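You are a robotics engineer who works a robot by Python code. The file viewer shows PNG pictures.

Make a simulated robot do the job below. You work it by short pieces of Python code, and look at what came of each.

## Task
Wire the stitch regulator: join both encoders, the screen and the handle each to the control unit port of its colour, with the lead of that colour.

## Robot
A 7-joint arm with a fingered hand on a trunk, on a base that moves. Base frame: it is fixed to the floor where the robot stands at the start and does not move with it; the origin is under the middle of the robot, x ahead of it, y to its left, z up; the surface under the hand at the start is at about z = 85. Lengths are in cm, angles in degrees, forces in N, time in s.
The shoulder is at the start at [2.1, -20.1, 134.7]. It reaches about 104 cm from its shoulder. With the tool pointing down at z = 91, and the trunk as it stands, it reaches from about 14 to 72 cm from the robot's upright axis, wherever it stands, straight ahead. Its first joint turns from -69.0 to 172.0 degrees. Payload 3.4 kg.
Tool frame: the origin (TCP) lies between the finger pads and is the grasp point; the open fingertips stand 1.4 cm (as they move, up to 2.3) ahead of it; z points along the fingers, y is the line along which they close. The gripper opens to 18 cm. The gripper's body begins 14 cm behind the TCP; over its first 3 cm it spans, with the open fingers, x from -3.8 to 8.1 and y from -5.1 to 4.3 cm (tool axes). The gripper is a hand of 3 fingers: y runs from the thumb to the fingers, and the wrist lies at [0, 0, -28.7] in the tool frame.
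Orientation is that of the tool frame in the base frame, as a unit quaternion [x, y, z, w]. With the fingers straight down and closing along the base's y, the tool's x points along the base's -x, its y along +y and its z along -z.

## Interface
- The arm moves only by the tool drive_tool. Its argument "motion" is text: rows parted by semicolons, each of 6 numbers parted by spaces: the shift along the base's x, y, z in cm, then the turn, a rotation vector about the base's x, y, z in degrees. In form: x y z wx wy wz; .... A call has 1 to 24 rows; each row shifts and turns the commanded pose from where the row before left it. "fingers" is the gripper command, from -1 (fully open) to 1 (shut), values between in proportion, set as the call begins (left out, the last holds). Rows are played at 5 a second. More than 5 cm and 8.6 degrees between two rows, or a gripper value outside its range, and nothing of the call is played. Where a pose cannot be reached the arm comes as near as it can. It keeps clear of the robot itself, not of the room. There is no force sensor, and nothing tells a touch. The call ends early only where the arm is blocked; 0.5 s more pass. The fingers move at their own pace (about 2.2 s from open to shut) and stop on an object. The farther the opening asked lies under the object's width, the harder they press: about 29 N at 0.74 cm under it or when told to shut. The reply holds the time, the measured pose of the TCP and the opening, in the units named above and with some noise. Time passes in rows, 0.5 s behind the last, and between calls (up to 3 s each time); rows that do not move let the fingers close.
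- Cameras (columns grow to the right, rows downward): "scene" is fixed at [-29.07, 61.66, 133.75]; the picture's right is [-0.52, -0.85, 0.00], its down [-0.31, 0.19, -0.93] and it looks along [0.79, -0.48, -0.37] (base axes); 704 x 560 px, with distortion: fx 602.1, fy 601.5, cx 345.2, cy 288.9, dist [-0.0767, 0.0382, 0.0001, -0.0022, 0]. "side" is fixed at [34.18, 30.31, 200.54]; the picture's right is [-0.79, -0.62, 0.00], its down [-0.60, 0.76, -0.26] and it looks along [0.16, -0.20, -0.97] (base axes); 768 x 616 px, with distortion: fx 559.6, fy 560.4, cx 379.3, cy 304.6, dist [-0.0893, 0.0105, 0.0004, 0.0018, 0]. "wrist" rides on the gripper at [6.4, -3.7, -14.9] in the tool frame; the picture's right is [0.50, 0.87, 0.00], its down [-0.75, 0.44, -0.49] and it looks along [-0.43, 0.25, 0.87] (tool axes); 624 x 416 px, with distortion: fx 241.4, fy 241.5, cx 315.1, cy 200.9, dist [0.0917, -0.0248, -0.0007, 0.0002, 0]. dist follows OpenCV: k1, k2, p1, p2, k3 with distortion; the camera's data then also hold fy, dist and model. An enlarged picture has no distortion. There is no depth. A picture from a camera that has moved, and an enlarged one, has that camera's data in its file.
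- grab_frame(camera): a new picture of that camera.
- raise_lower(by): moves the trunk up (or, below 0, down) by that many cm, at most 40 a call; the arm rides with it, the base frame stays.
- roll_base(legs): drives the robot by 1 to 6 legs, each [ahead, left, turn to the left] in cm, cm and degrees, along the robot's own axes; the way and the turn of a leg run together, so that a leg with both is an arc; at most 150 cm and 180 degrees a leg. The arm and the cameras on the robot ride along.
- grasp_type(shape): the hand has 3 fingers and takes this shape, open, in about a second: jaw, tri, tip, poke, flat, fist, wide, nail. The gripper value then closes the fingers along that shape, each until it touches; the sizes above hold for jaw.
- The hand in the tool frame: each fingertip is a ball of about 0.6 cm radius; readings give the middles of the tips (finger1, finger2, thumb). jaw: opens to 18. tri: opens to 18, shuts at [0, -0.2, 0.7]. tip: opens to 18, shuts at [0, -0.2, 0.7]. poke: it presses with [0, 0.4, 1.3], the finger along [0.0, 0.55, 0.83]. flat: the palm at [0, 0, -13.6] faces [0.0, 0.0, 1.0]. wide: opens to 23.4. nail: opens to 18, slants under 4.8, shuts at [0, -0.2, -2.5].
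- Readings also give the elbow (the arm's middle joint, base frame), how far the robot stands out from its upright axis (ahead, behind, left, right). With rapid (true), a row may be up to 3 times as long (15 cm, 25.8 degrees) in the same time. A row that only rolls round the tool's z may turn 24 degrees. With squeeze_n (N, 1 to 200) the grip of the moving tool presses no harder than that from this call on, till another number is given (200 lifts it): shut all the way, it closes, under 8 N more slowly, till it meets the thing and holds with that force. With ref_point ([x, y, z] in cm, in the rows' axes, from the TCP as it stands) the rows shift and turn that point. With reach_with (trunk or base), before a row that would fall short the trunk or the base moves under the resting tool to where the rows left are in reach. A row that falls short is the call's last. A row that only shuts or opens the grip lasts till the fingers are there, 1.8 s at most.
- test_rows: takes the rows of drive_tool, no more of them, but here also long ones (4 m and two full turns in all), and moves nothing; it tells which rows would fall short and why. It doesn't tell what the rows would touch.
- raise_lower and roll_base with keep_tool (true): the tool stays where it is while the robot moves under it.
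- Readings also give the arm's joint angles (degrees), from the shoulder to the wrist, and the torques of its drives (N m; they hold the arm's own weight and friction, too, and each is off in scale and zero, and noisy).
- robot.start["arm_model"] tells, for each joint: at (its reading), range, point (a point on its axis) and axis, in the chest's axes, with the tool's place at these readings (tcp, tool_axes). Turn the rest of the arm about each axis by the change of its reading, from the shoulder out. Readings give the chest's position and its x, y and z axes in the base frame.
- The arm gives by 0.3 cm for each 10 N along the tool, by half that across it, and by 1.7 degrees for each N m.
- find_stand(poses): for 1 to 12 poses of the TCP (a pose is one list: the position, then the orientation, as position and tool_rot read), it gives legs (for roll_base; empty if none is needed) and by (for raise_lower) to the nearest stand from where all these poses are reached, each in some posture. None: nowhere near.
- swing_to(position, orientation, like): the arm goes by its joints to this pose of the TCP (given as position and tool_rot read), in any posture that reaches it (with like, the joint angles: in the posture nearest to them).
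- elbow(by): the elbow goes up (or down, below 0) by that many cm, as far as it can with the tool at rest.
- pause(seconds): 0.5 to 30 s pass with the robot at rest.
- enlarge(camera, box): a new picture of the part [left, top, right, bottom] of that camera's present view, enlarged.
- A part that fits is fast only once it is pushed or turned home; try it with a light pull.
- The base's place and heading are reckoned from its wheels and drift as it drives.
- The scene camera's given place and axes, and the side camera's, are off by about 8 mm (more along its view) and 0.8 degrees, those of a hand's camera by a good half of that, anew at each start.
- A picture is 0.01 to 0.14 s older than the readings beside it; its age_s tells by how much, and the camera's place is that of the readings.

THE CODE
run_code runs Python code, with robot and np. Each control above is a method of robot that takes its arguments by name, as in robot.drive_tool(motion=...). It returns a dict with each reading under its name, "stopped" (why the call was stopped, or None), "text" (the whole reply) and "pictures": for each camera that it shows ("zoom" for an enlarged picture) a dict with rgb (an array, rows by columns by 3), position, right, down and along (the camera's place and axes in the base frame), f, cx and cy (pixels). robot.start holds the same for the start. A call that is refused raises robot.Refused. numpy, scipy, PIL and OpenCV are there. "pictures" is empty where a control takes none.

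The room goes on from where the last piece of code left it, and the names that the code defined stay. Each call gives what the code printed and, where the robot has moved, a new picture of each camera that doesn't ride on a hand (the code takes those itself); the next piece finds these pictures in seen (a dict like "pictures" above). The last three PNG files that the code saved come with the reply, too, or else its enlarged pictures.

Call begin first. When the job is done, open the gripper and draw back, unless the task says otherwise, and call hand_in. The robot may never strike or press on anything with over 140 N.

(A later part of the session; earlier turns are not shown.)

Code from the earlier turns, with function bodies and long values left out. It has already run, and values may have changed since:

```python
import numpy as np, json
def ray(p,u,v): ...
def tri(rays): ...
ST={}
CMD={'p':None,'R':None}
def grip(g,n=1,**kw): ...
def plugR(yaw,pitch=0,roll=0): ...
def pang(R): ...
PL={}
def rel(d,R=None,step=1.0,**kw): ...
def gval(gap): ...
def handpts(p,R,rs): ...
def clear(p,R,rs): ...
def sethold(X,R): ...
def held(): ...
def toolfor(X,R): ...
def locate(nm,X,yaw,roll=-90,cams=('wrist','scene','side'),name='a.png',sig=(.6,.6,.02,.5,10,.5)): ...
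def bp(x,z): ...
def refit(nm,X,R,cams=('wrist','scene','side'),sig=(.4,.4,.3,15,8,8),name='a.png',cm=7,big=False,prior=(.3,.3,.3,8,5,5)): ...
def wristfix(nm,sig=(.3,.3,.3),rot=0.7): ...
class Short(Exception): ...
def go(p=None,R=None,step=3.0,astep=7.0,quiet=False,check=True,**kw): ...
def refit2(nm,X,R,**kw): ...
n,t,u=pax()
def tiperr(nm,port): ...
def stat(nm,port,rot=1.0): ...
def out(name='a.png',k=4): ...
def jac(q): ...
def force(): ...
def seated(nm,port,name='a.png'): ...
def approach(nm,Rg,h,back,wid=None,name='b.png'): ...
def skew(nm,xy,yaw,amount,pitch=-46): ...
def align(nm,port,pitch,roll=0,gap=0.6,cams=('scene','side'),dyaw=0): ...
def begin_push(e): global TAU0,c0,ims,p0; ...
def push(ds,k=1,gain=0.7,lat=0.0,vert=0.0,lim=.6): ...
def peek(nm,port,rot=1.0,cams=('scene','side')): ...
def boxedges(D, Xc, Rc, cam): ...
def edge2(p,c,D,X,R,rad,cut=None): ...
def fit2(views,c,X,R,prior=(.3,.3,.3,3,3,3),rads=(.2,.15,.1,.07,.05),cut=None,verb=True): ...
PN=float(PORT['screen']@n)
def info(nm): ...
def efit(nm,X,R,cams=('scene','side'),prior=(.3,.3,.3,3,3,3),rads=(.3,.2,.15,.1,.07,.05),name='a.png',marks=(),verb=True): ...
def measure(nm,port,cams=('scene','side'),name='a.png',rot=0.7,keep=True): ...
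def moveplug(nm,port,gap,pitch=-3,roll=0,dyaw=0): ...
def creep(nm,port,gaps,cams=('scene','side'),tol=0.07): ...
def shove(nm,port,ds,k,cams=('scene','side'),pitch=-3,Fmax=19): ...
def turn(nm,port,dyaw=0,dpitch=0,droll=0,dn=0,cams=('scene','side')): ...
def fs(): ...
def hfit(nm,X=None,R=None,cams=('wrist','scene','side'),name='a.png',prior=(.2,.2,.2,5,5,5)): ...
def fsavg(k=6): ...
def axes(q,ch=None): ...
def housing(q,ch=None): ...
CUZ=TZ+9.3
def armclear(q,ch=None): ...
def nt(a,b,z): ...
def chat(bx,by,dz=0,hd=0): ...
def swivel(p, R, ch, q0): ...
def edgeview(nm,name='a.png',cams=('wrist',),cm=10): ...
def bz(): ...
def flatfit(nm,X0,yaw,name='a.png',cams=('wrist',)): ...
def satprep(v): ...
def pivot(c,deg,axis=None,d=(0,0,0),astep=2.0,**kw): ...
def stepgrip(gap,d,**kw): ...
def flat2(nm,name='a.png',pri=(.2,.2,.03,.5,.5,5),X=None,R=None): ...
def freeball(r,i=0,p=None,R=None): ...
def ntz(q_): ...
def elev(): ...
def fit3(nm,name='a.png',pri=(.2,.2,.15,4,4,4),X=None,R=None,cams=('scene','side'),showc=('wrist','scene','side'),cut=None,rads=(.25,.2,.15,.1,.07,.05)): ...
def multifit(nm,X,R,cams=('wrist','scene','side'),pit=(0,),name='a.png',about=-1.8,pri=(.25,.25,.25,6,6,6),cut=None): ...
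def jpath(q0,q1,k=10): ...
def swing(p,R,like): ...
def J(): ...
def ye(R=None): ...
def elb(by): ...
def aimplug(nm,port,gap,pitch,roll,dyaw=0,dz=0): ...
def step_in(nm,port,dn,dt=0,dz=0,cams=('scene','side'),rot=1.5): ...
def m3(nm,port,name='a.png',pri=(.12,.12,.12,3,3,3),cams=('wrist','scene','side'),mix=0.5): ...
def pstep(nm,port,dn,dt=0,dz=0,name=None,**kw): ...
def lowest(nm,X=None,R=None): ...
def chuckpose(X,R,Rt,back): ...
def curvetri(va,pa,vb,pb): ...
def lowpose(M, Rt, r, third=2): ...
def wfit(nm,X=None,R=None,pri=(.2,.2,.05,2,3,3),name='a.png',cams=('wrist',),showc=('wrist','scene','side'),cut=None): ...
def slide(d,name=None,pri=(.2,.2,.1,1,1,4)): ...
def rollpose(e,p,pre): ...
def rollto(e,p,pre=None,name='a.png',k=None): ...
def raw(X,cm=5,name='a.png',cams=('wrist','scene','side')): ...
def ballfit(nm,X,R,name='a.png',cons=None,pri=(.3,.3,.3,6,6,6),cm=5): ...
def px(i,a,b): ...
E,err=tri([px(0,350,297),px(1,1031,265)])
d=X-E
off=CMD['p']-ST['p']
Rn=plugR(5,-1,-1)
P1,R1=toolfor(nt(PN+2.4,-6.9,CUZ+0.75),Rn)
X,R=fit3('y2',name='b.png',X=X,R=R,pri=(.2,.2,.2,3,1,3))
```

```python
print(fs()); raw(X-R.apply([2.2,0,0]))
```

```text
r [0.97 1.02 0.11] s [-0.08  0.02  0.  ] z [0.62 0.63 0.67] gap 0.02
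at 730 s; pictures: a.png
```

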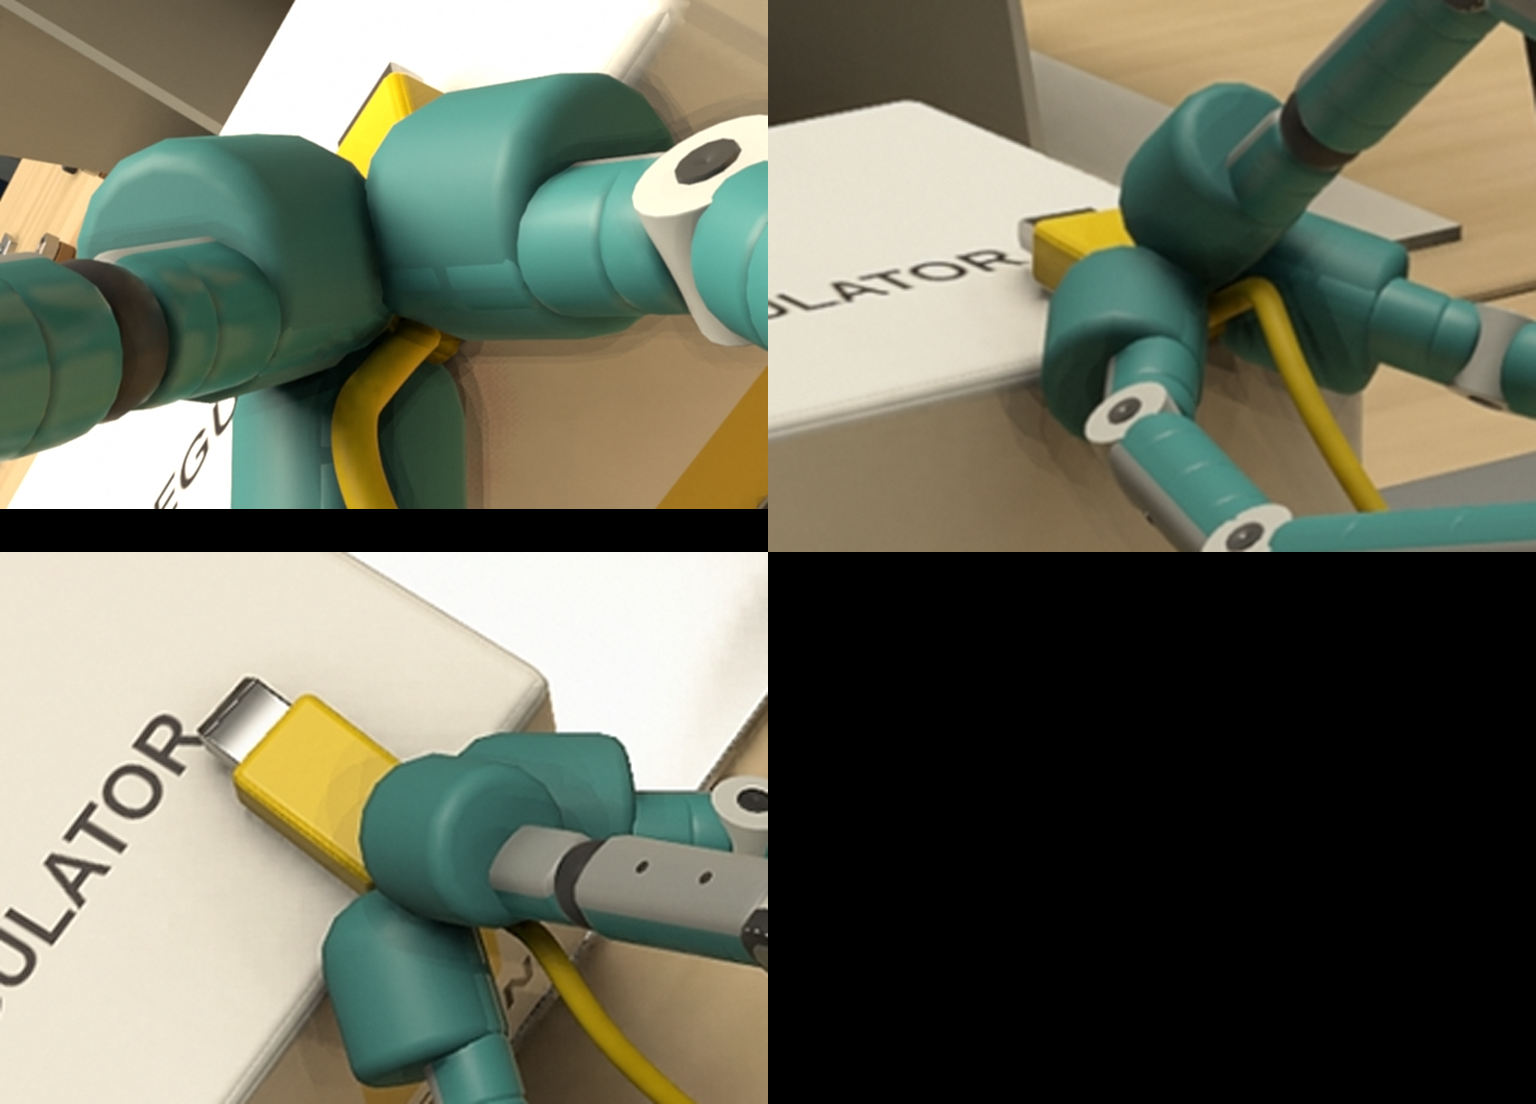

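```python
rel(-u*.12); grip(gval(1.2),4,squeeze_n=10); print(fs())
X,R=fit3('y2',name='b.png',X=X-u*.15,R=plugR(-1,0,0),pri=(.2,.2,.2,2,2,3)); print(bz(),lowest('y2')-9.3); raw(X-R.apply([2.2,0,0]))
```

```text
gap 1.24 tips [[0.98, 0.62, 0.66], [-1.04, 0.59, 0.68], [-0.05, -1.21, 0.76]] pos [71.4, -0.35, 95.74]
r [1.16 1.2  1.21] s [ 0.05  0.01 -0.05] z [0.66 0.68 0.76] gap 1.24
X [75.67  -0.731 94.923] ypr [-3.5 -0.5 -3.3] n [58, 104] rms 0.017
front n 2.80 t -7.32 z 0.57
tips in plug [[-3.58, -0.78, 0.04], [-3.86, 1.22, 0.17], [-3.39, 0.2, 1.89]] tool z in plug [ 0.98   0.152 -0.127]
balls n,t,z [[-0.86, -7.56, 0.69], [-0.83, -5.54, 0.7], [-0.5, -6.52, 2.48]] 0.07524897167739297
at 732 s; pictures: scene, side, b.png, a.png
```

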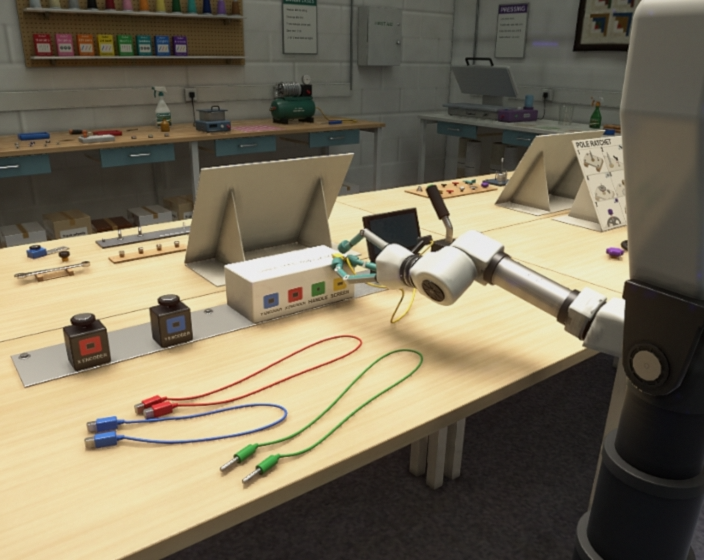

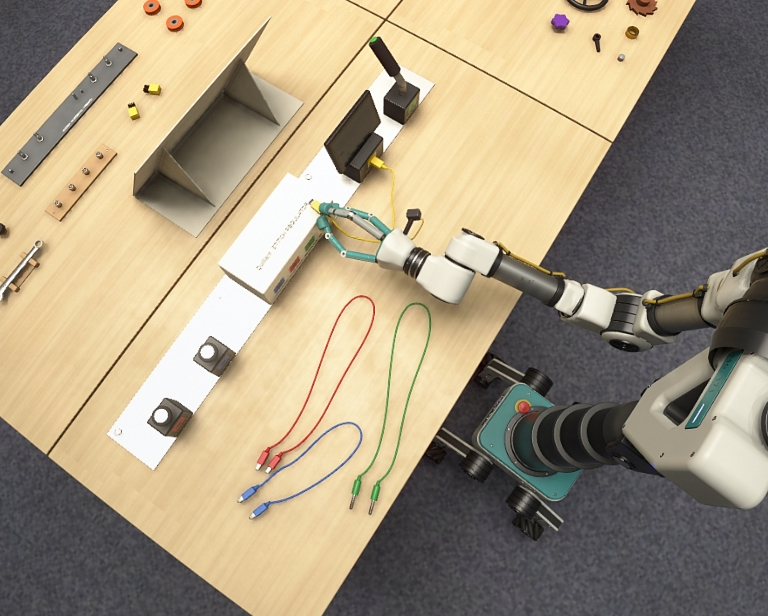

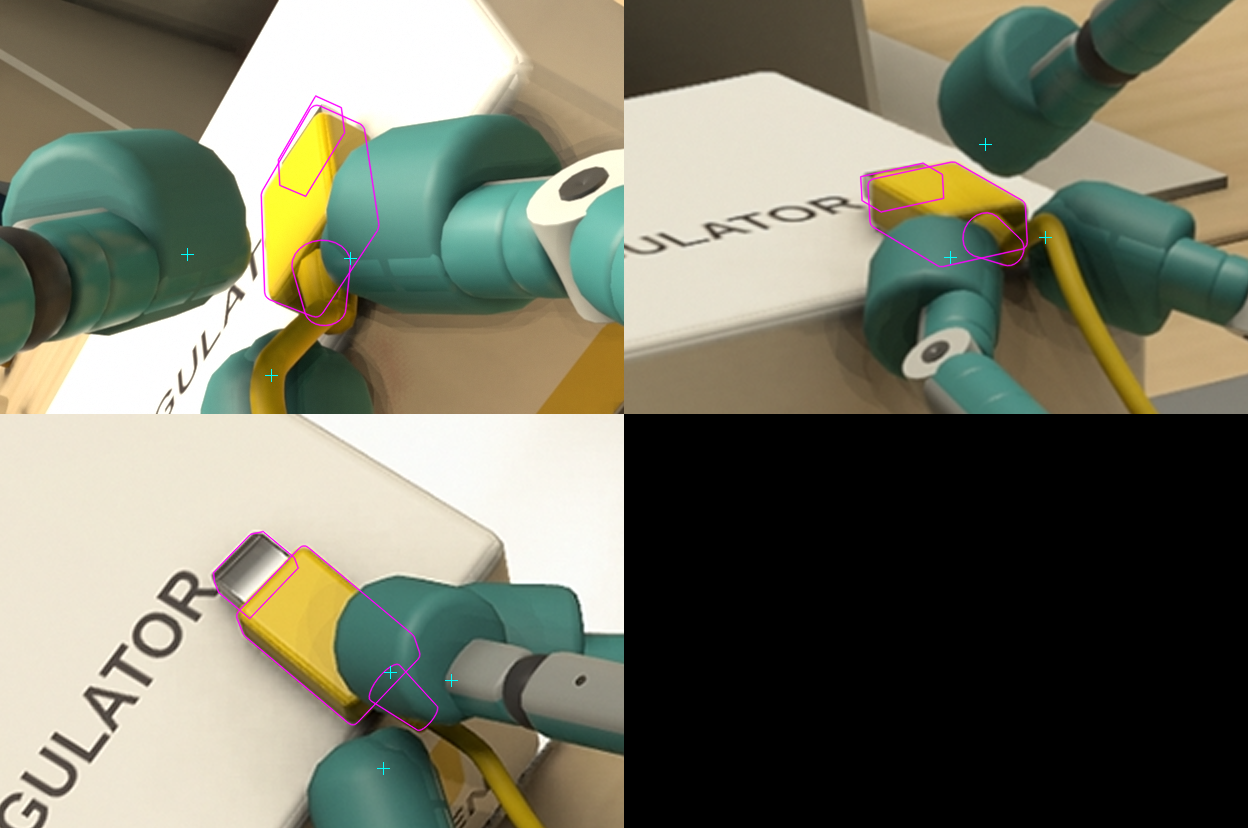

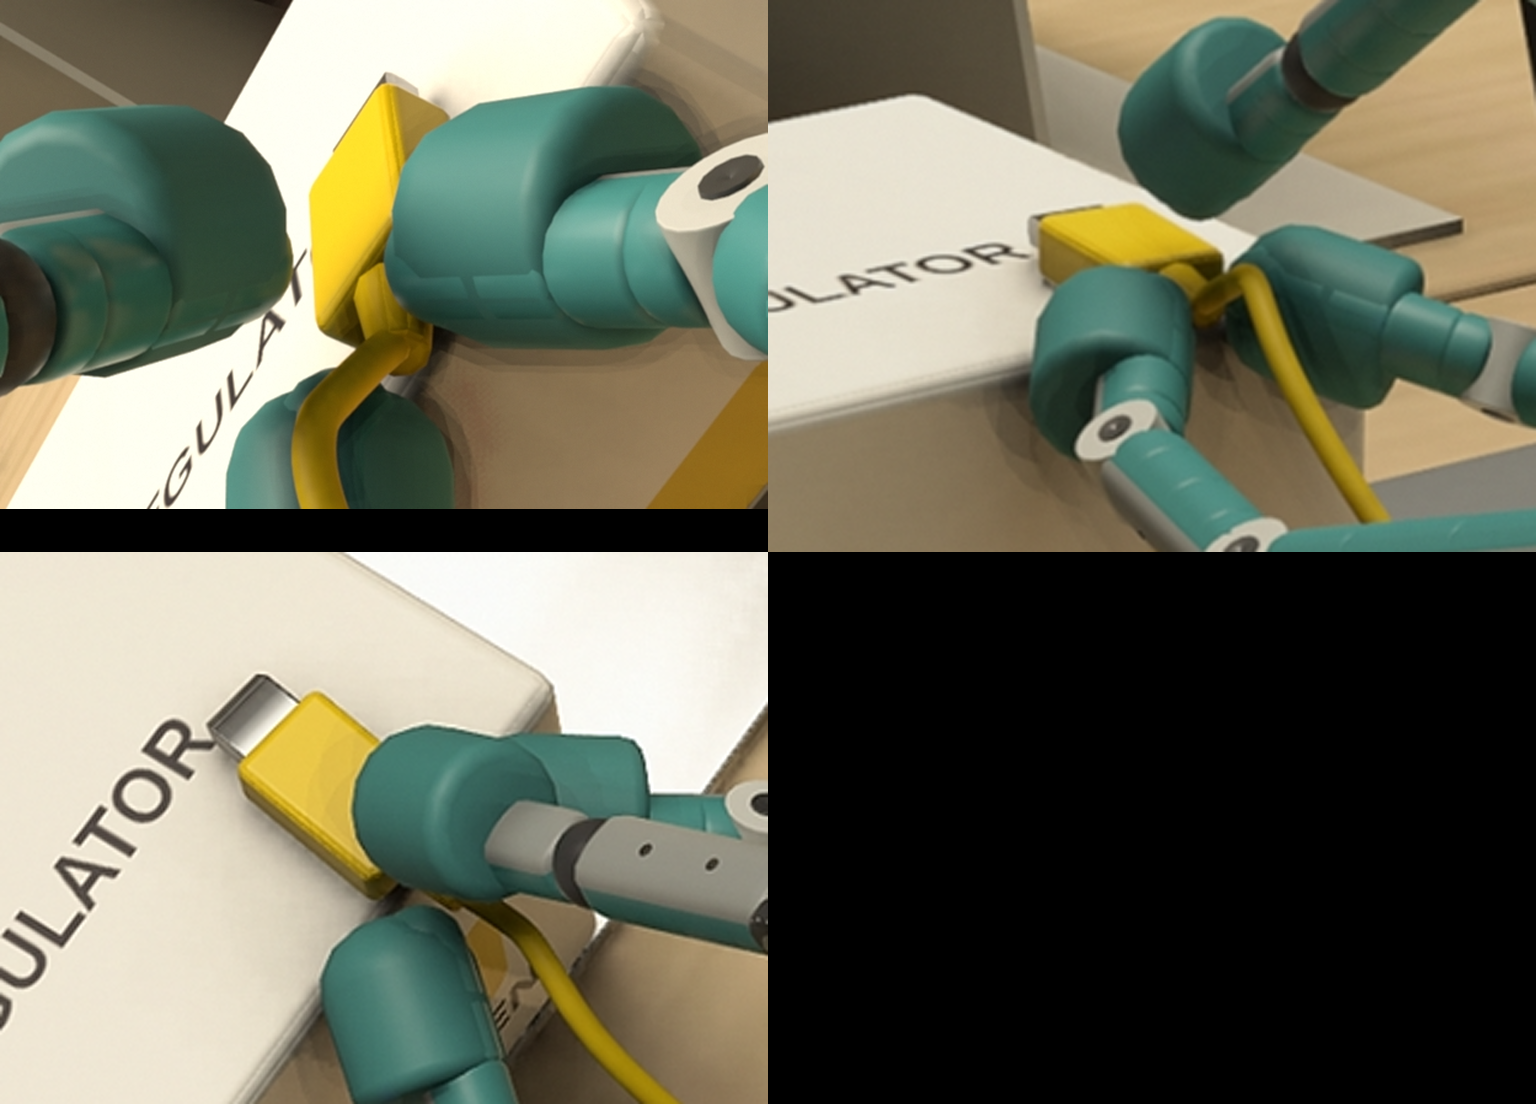

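```python
TAU0=np.array(ST['r']['joint torques'])
rel(-u*.35-t*.1,step=.1); print(bz(),force(),fs())
rel(-u*.3,step=.1); print(bz(),force(),fs())
X,R=fit3('y2',name=None,X=X,R=plugR(-3.5,0,0),pri=(.2,.2,.1,1,1,3))
Xw,Rw=ballfit('y2',X,R,name='b.png',pri=(.15,.15,.15,1,1,1)); raw(X-R.apply([2.2,0,0]))
```

```text
balls n,t,z [[-1.07, -7.84, 0.46], [-1.05, -5.82, 0.47], [-0.71, -6.8, 2.25]] [-0.4  0.3 -0.3] r [1.16 1.2  1.21] s [ 0.05  0.01 -0.05] z [0.66 0.68 0.76] gap 1.24
balls n,t,z [[-1.03, -7.68, 0.14], [-1.0, -5.66, 0.15], [-0.67, -6.64, 1.93]] [-0.8 -0.2  0.9] r [1.16 1.2  1.21] s [ 0.05  0.01 -0.05] z [0.66 0.68 0.76] gap 1.24
X [75.646 -0.721 94.976] ypr [-3.  -1.  -1.5] n [39, 93] rms 0.017
front n 2.78 t -7.31 z 0.63
tips in plug [[-3.71, -0.88, -0.58], [-3.96, 1.12, -0.51], [-3.53, 0.15, 1.24]] tool z in plug [ 0.983  0.139 -0.122]
ypr [ 0.1  0.4 -0.1] balls [[-3.71, -0.77, -0.42], [-3.86, 1.24, -0.4], [-3.43, 0.29, 1.37]] view axis in plug [ 0.84  0.42 -0.33] 60
at 733 s; pictures: scene, side, b.png, a.png
```

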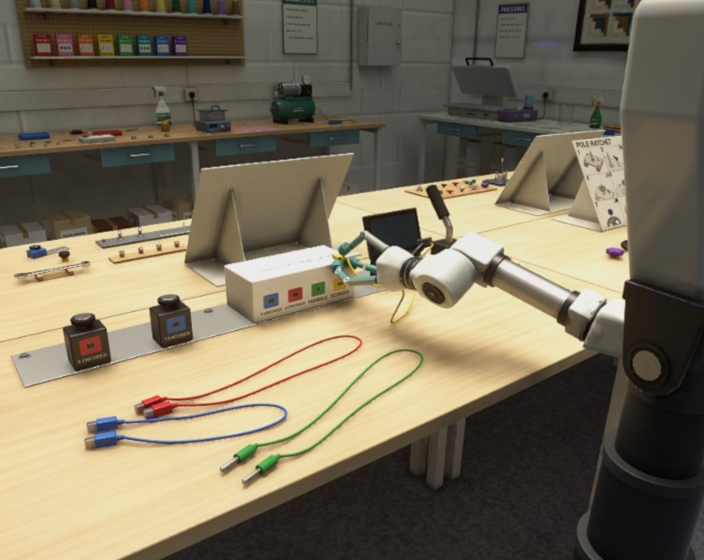

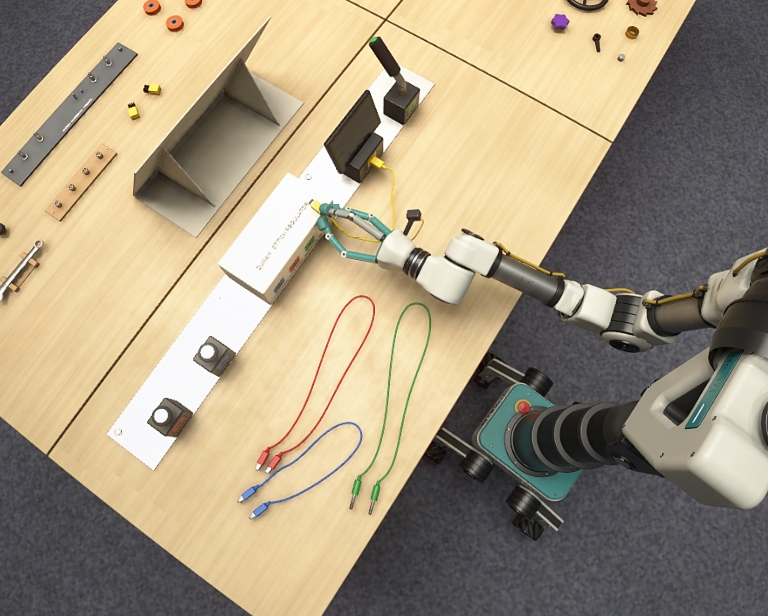

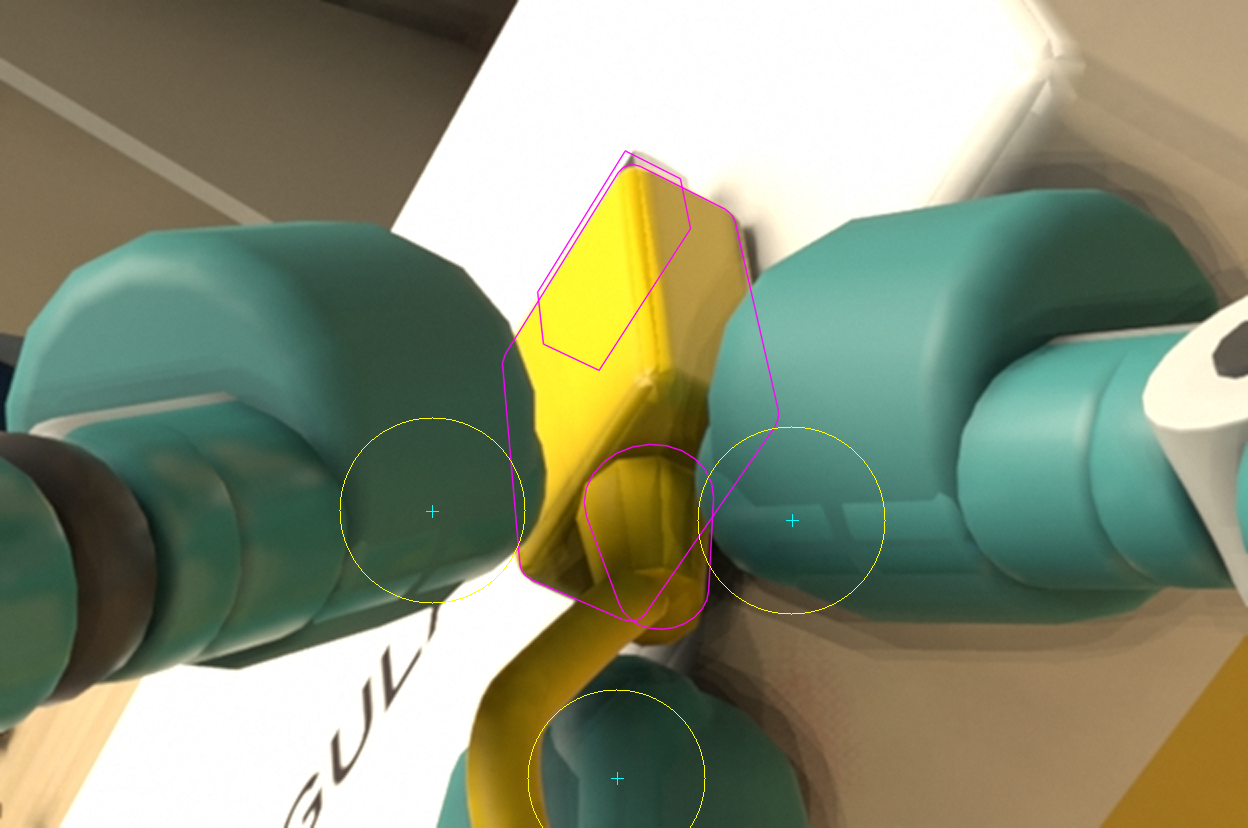

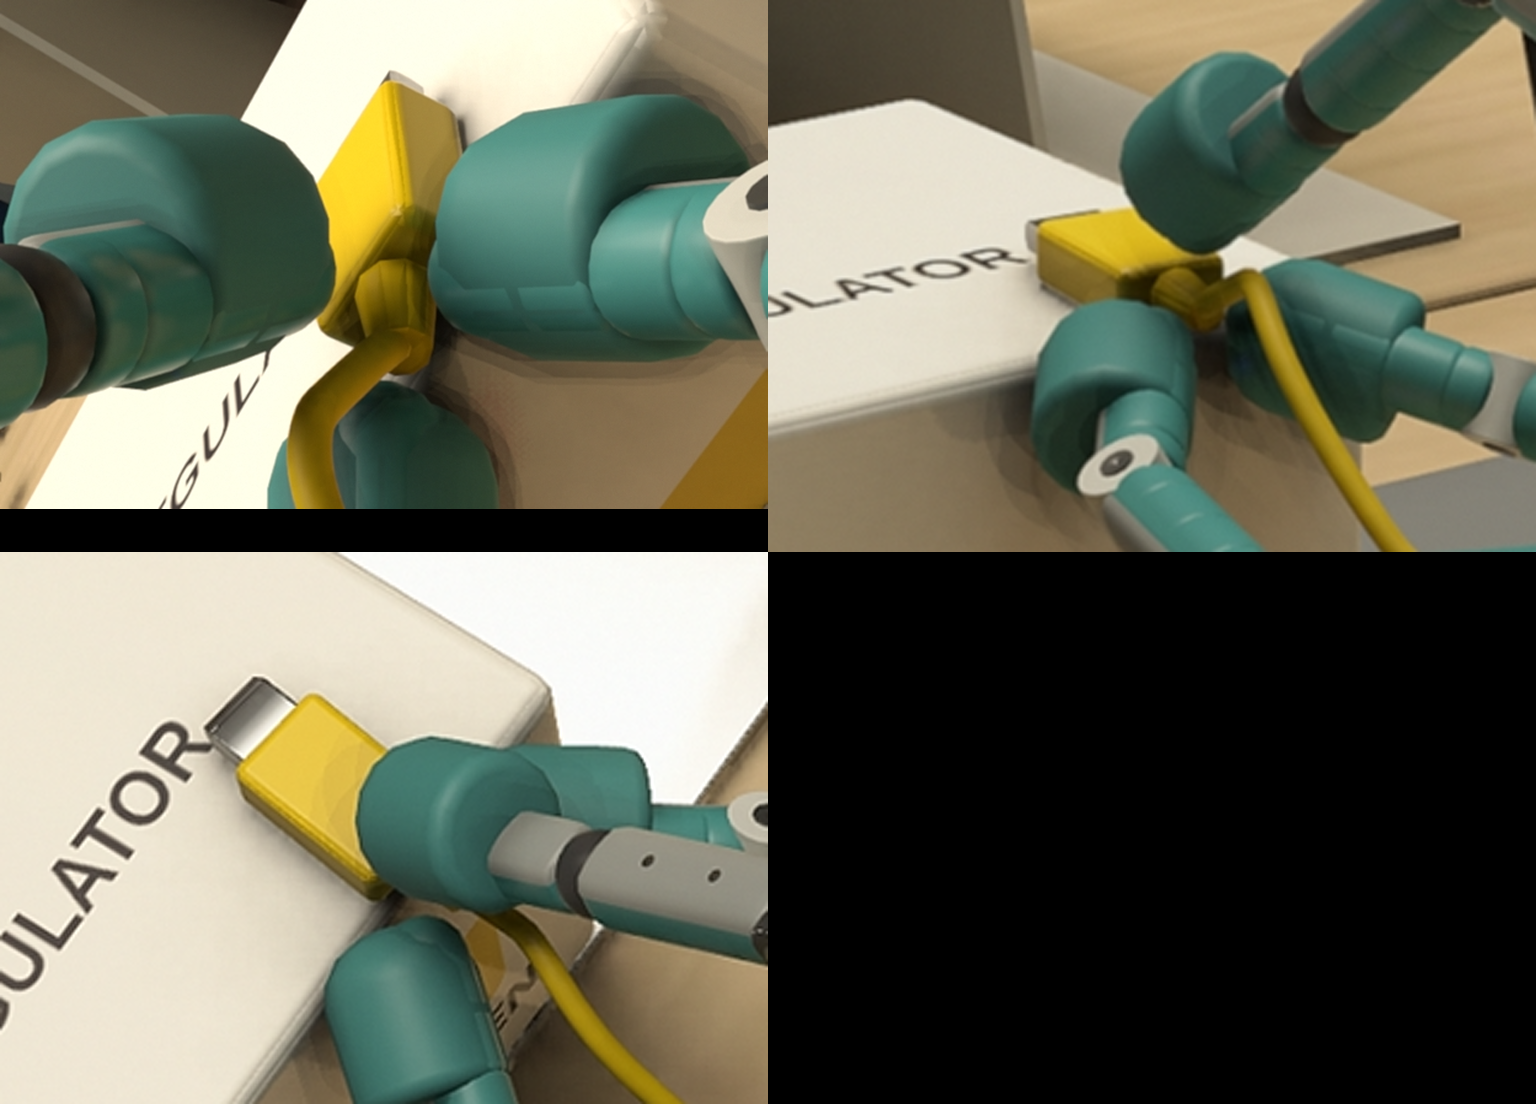

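```python
rel(-u*.15-t*.08,step=.1); TAU0=np.array(ST['r']['joint torques'])
for i in range(3):
    rel(n*.1); F=force(); print(bz(),F,fs())
    if F[0]>2.5: break
X,R=fit3('y2',name=None,X=X,R=plugR(-3,0,0),pri=(.2,.2,.1,1,1,3))
Xw,Rw=ballfit('y2',X,R,name='b.png',pri=(.15,.15,.15,1,1,1)); raw(X-R.apply([2.2,0,0]))
```

```text
balls n,t,z [[-1.07, -7.72, -0.01], [-1.05, -5.7, 0.0], [-0.71, -6.68, 1.78]] [ 3.1  0.4 -0.1] r [1.16 1.2  1.21] s [ 0.05  0.01 -0.05] z [0.66 0.68 0.76] gap 1.24
X [75.628 -0.715 94.992] ypr [-2.8 -0.7 -2.6] n [55, 87] rms 0.018
front n 2.76 t -7.30 z 0.64
tips in plug [[-3.73, -0.9, -0.74], [-3.98, 1.1, -0.64], [-3.54, 0.1, 1.1]] tool z in plug [ 0.982  0.138 -0.125]
ypr [-0.5  0.6 -1.5] balls [[-3.74, -0.75, -0.48], [-3.91, 1.26, -0.4], [-3.46, 0.27, 1.34]] view axis in plug [ 0.84  0.45 -0.31] 55
at 735 s; pictures: scene, side, b.png, a.png
```

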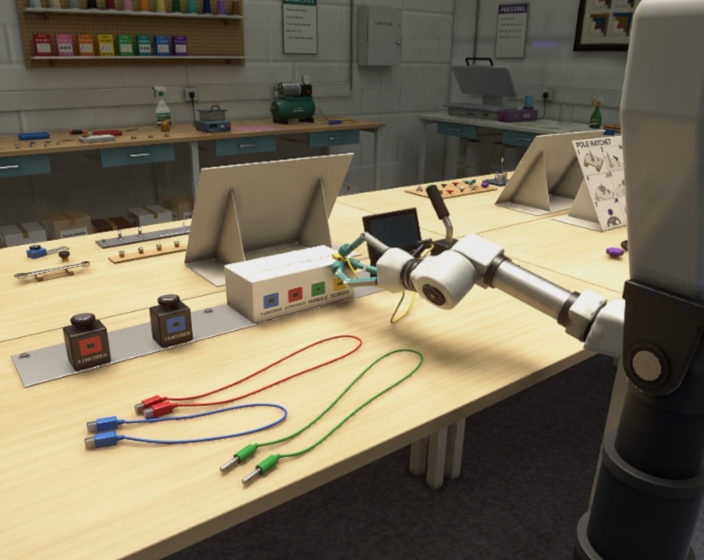

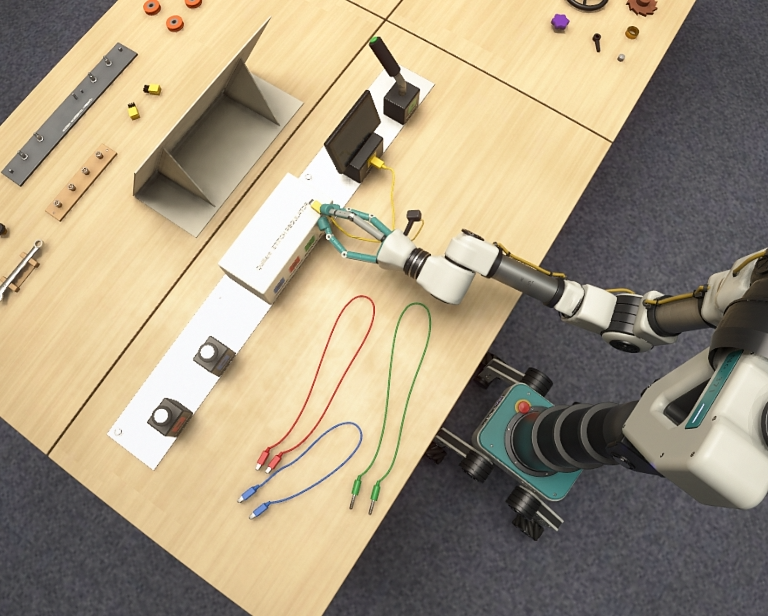

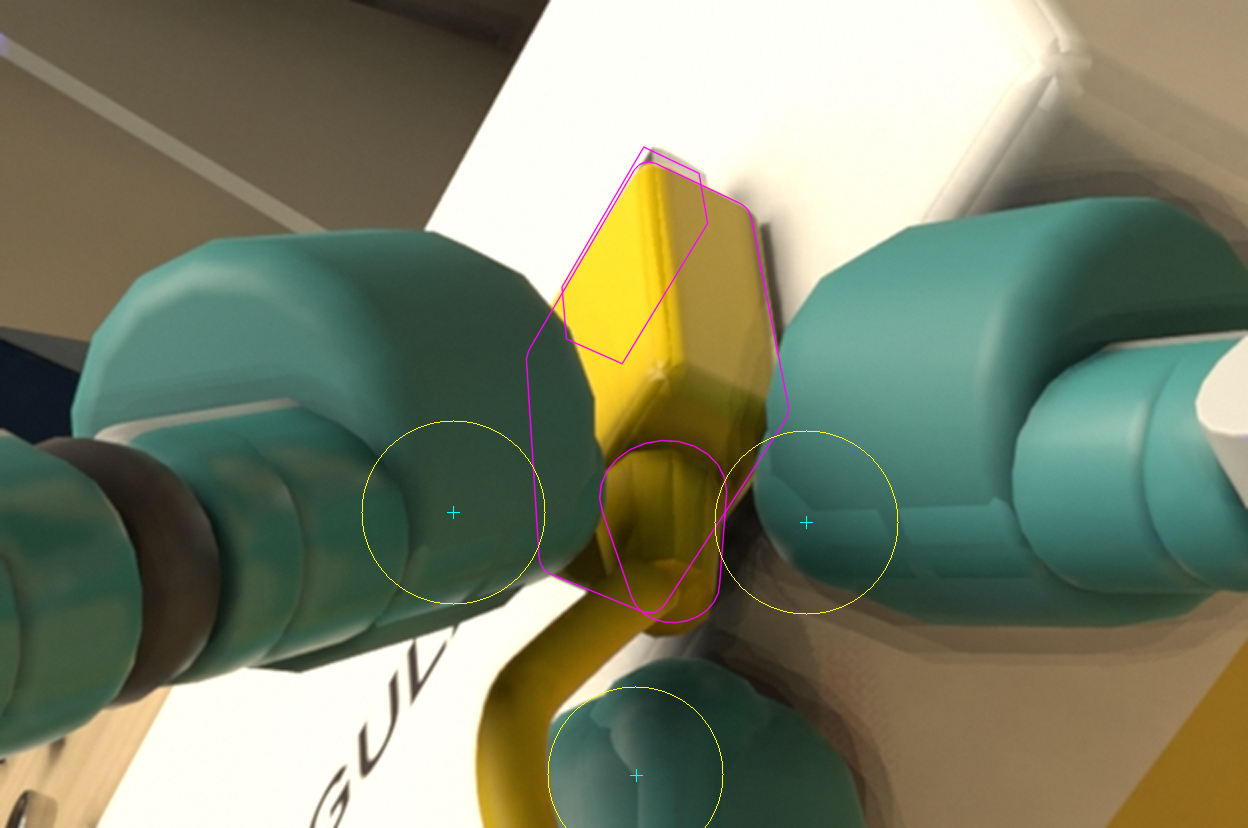

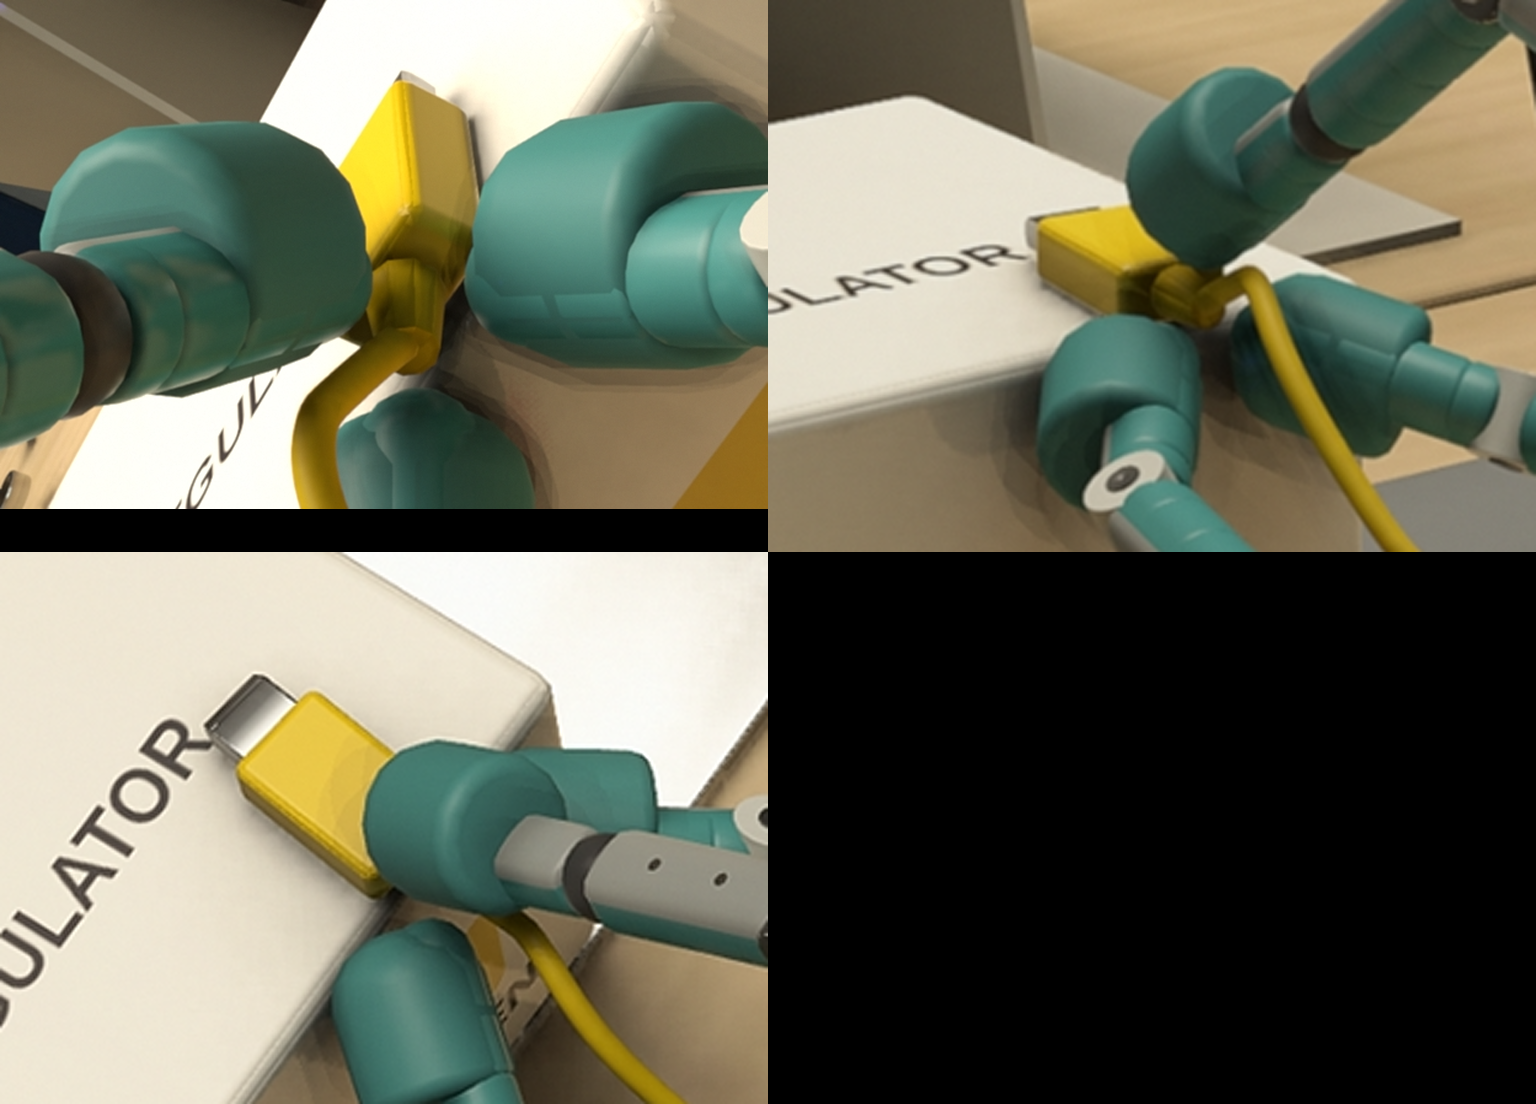

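```python
rel(-n*.08); grip(gval(0.3),6,squeeze_n=3); print(fs())
X,R=fit3('y2',name=None,X=X,R=plugR(-3,0,0),pri=(.2,.2,.1,2,2,3)); raw(X-R.apply([2.2,0,0]))
```

```text
gap 0.21 tips [[0.65, 0.31, 0.86], [-0.77, 0.48, 0.68], [0.0, -0.74, 0.68]] pos [71.21, -0.52, 95.07]
r [0.72 0.91 0.74] s [-0.06 -0.03  0.  ] z [0.86 0.68 0.68] gap 0.21
X [75.649 -0.375 95.196] ypr [ 1.8  1.5 -2.6] n [51, 111] rms 0.014
front n 2.81 t -6.97 z 0.85
tips in plug [[-3.61, -0.59, -0.49], [-3.9, 0.82, -0.56], [-3.65, 0.01, 0.61]] tool z in plug [ 0.984  0.061 -0.166]
at 737 s; pictures: scene, side, a.png
```

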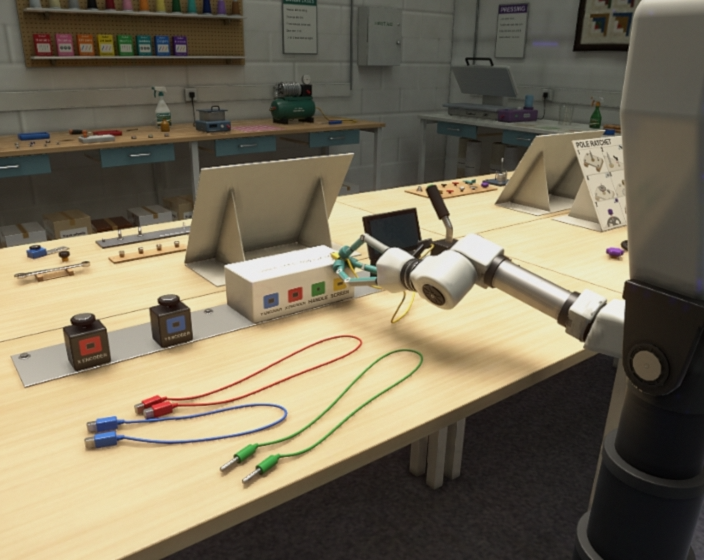

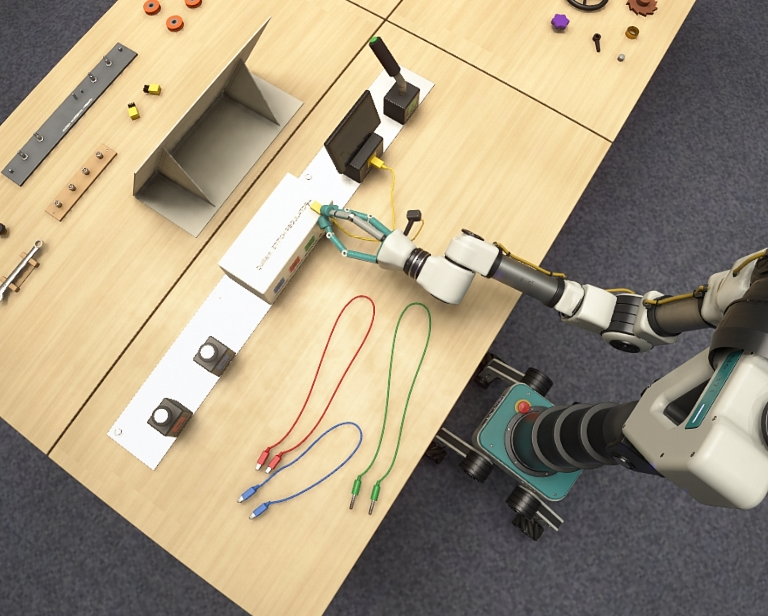

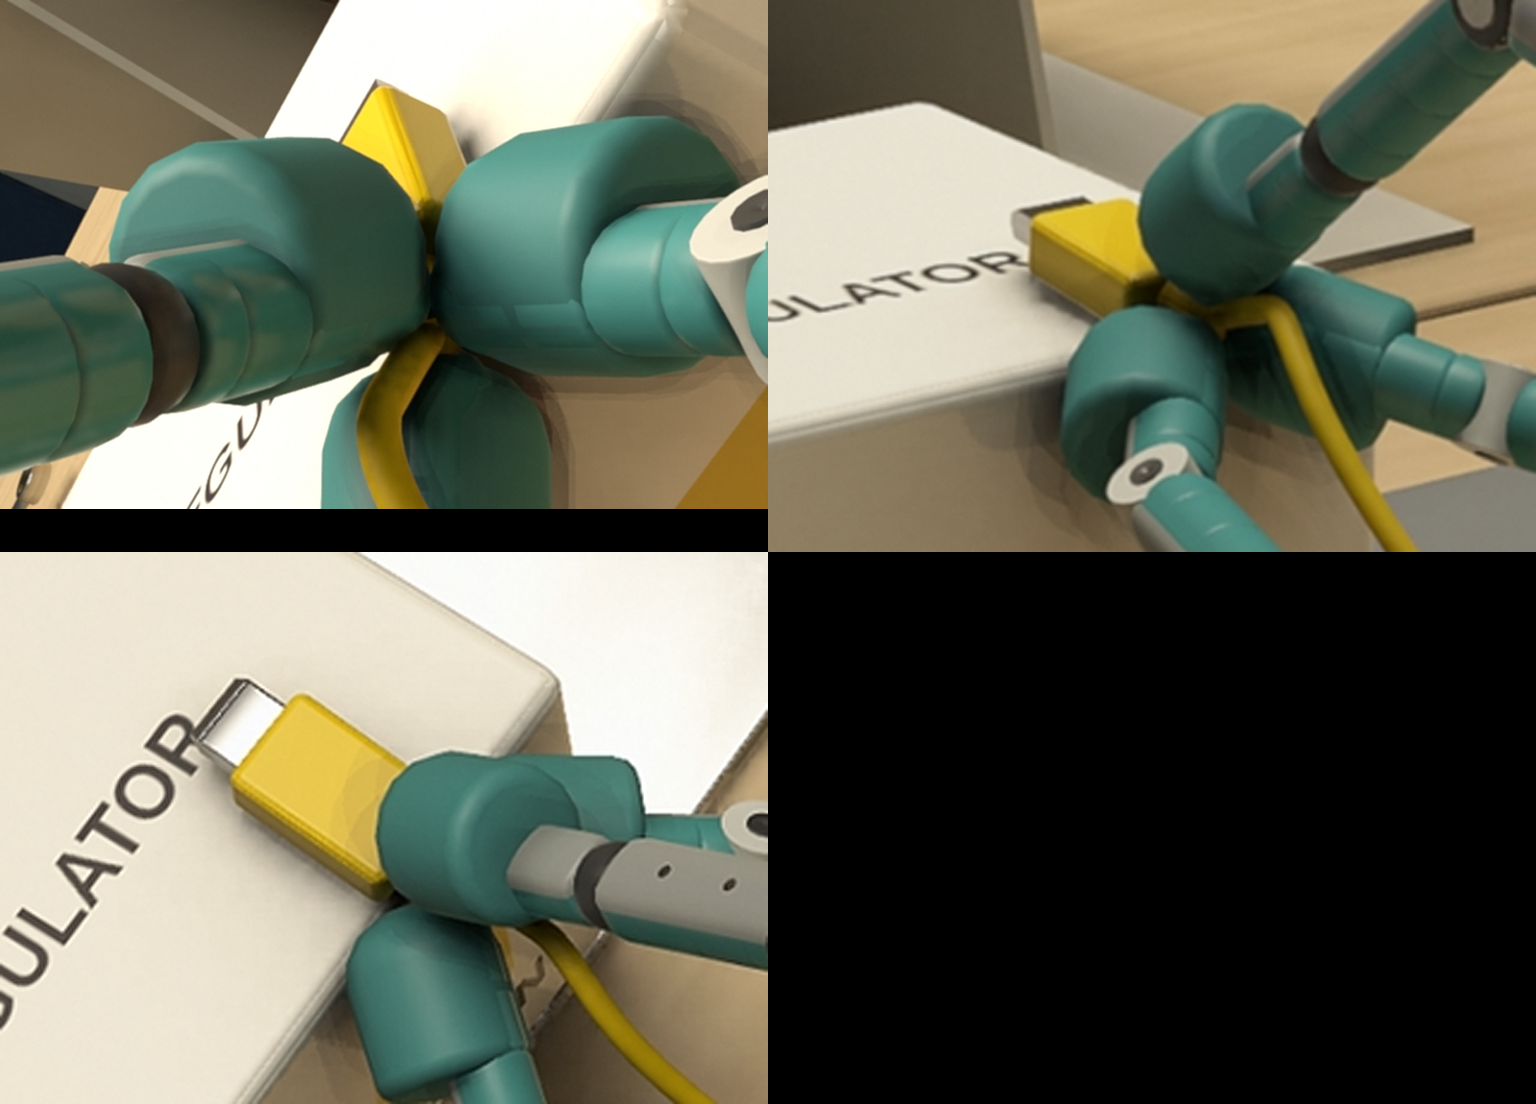

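```python
rel(-n*.75+u*.05,step=.12); print(fs())
X,R=fit3('y2',name=None,X=X-n*.7,R=R,pri=(.3,.2,.2,2,2,3))
grip(gval(0.85),4,squeeze_n=5); print(fs())
X,R=fit3('y2',name=None,X=np.r_[X[:2],CUZ+.6],R=plugR(pang(R)[0],0,0),pri=(.3,.2,.1,1,1,3))
Xw,Rw=ballfit('y2',X,R,name='b.png',pri=(.15,.15,.15,1,1,1)); raw(X-R.apply([2.2,0,0]))
```

```text
r [0.72 0.91 0.74] s [-0.06 -0.03  0.  ] z [0.86 0.68 0.68] gap 0.20
X [74.837 -0.488 95.161] ypr [ 1.7 -0.6 -4. ] n [53, 111] rms 0.016
front n 1.99 t -7.01 z 0.81
tips in plug [[-3.56, -0.64, -0.72], [-3.84, 0.77, -0.77], [-3.64, -0.06, 0.38]] tool z in plug [ 0.99   0.064 -0.129]
gap 0.71 tips [[0.86, 0.47, 0.71], [-0.87, 0.56, 0.68], [0.03, -1.16, 0.78]] pos [70.44, -0.69, 94.93]
r [0.98 1.03 1.16] s [-0.02 -0.05  0.03] z [0.71 0.68 0.78] gap 0.71
X [74.824 -0.603 94.953] ypr [ 1.8 -1.9 -2. ] n [51, 107] rms 0.018
front n 1.97 t -7.12 z 0.60
tips in plug [[-3.68, -0.75, -0.74], [-3.81, 0.98, -0.77], [-3.48, 0.05, 0.9]] tool z in plug [ 0.993  0.056 -0.108]
ypr [ 3.9  0.1 -0.3] balls [[-3.77, -0.66, -0.63], [-3.84, 1.06, -0.72], [-3.48, 0.17, 0.97]] view axis in plug [ 0.87  0.37 -0.32] 40
at 740 s; pictures: scene, side, b.png, a.png
```

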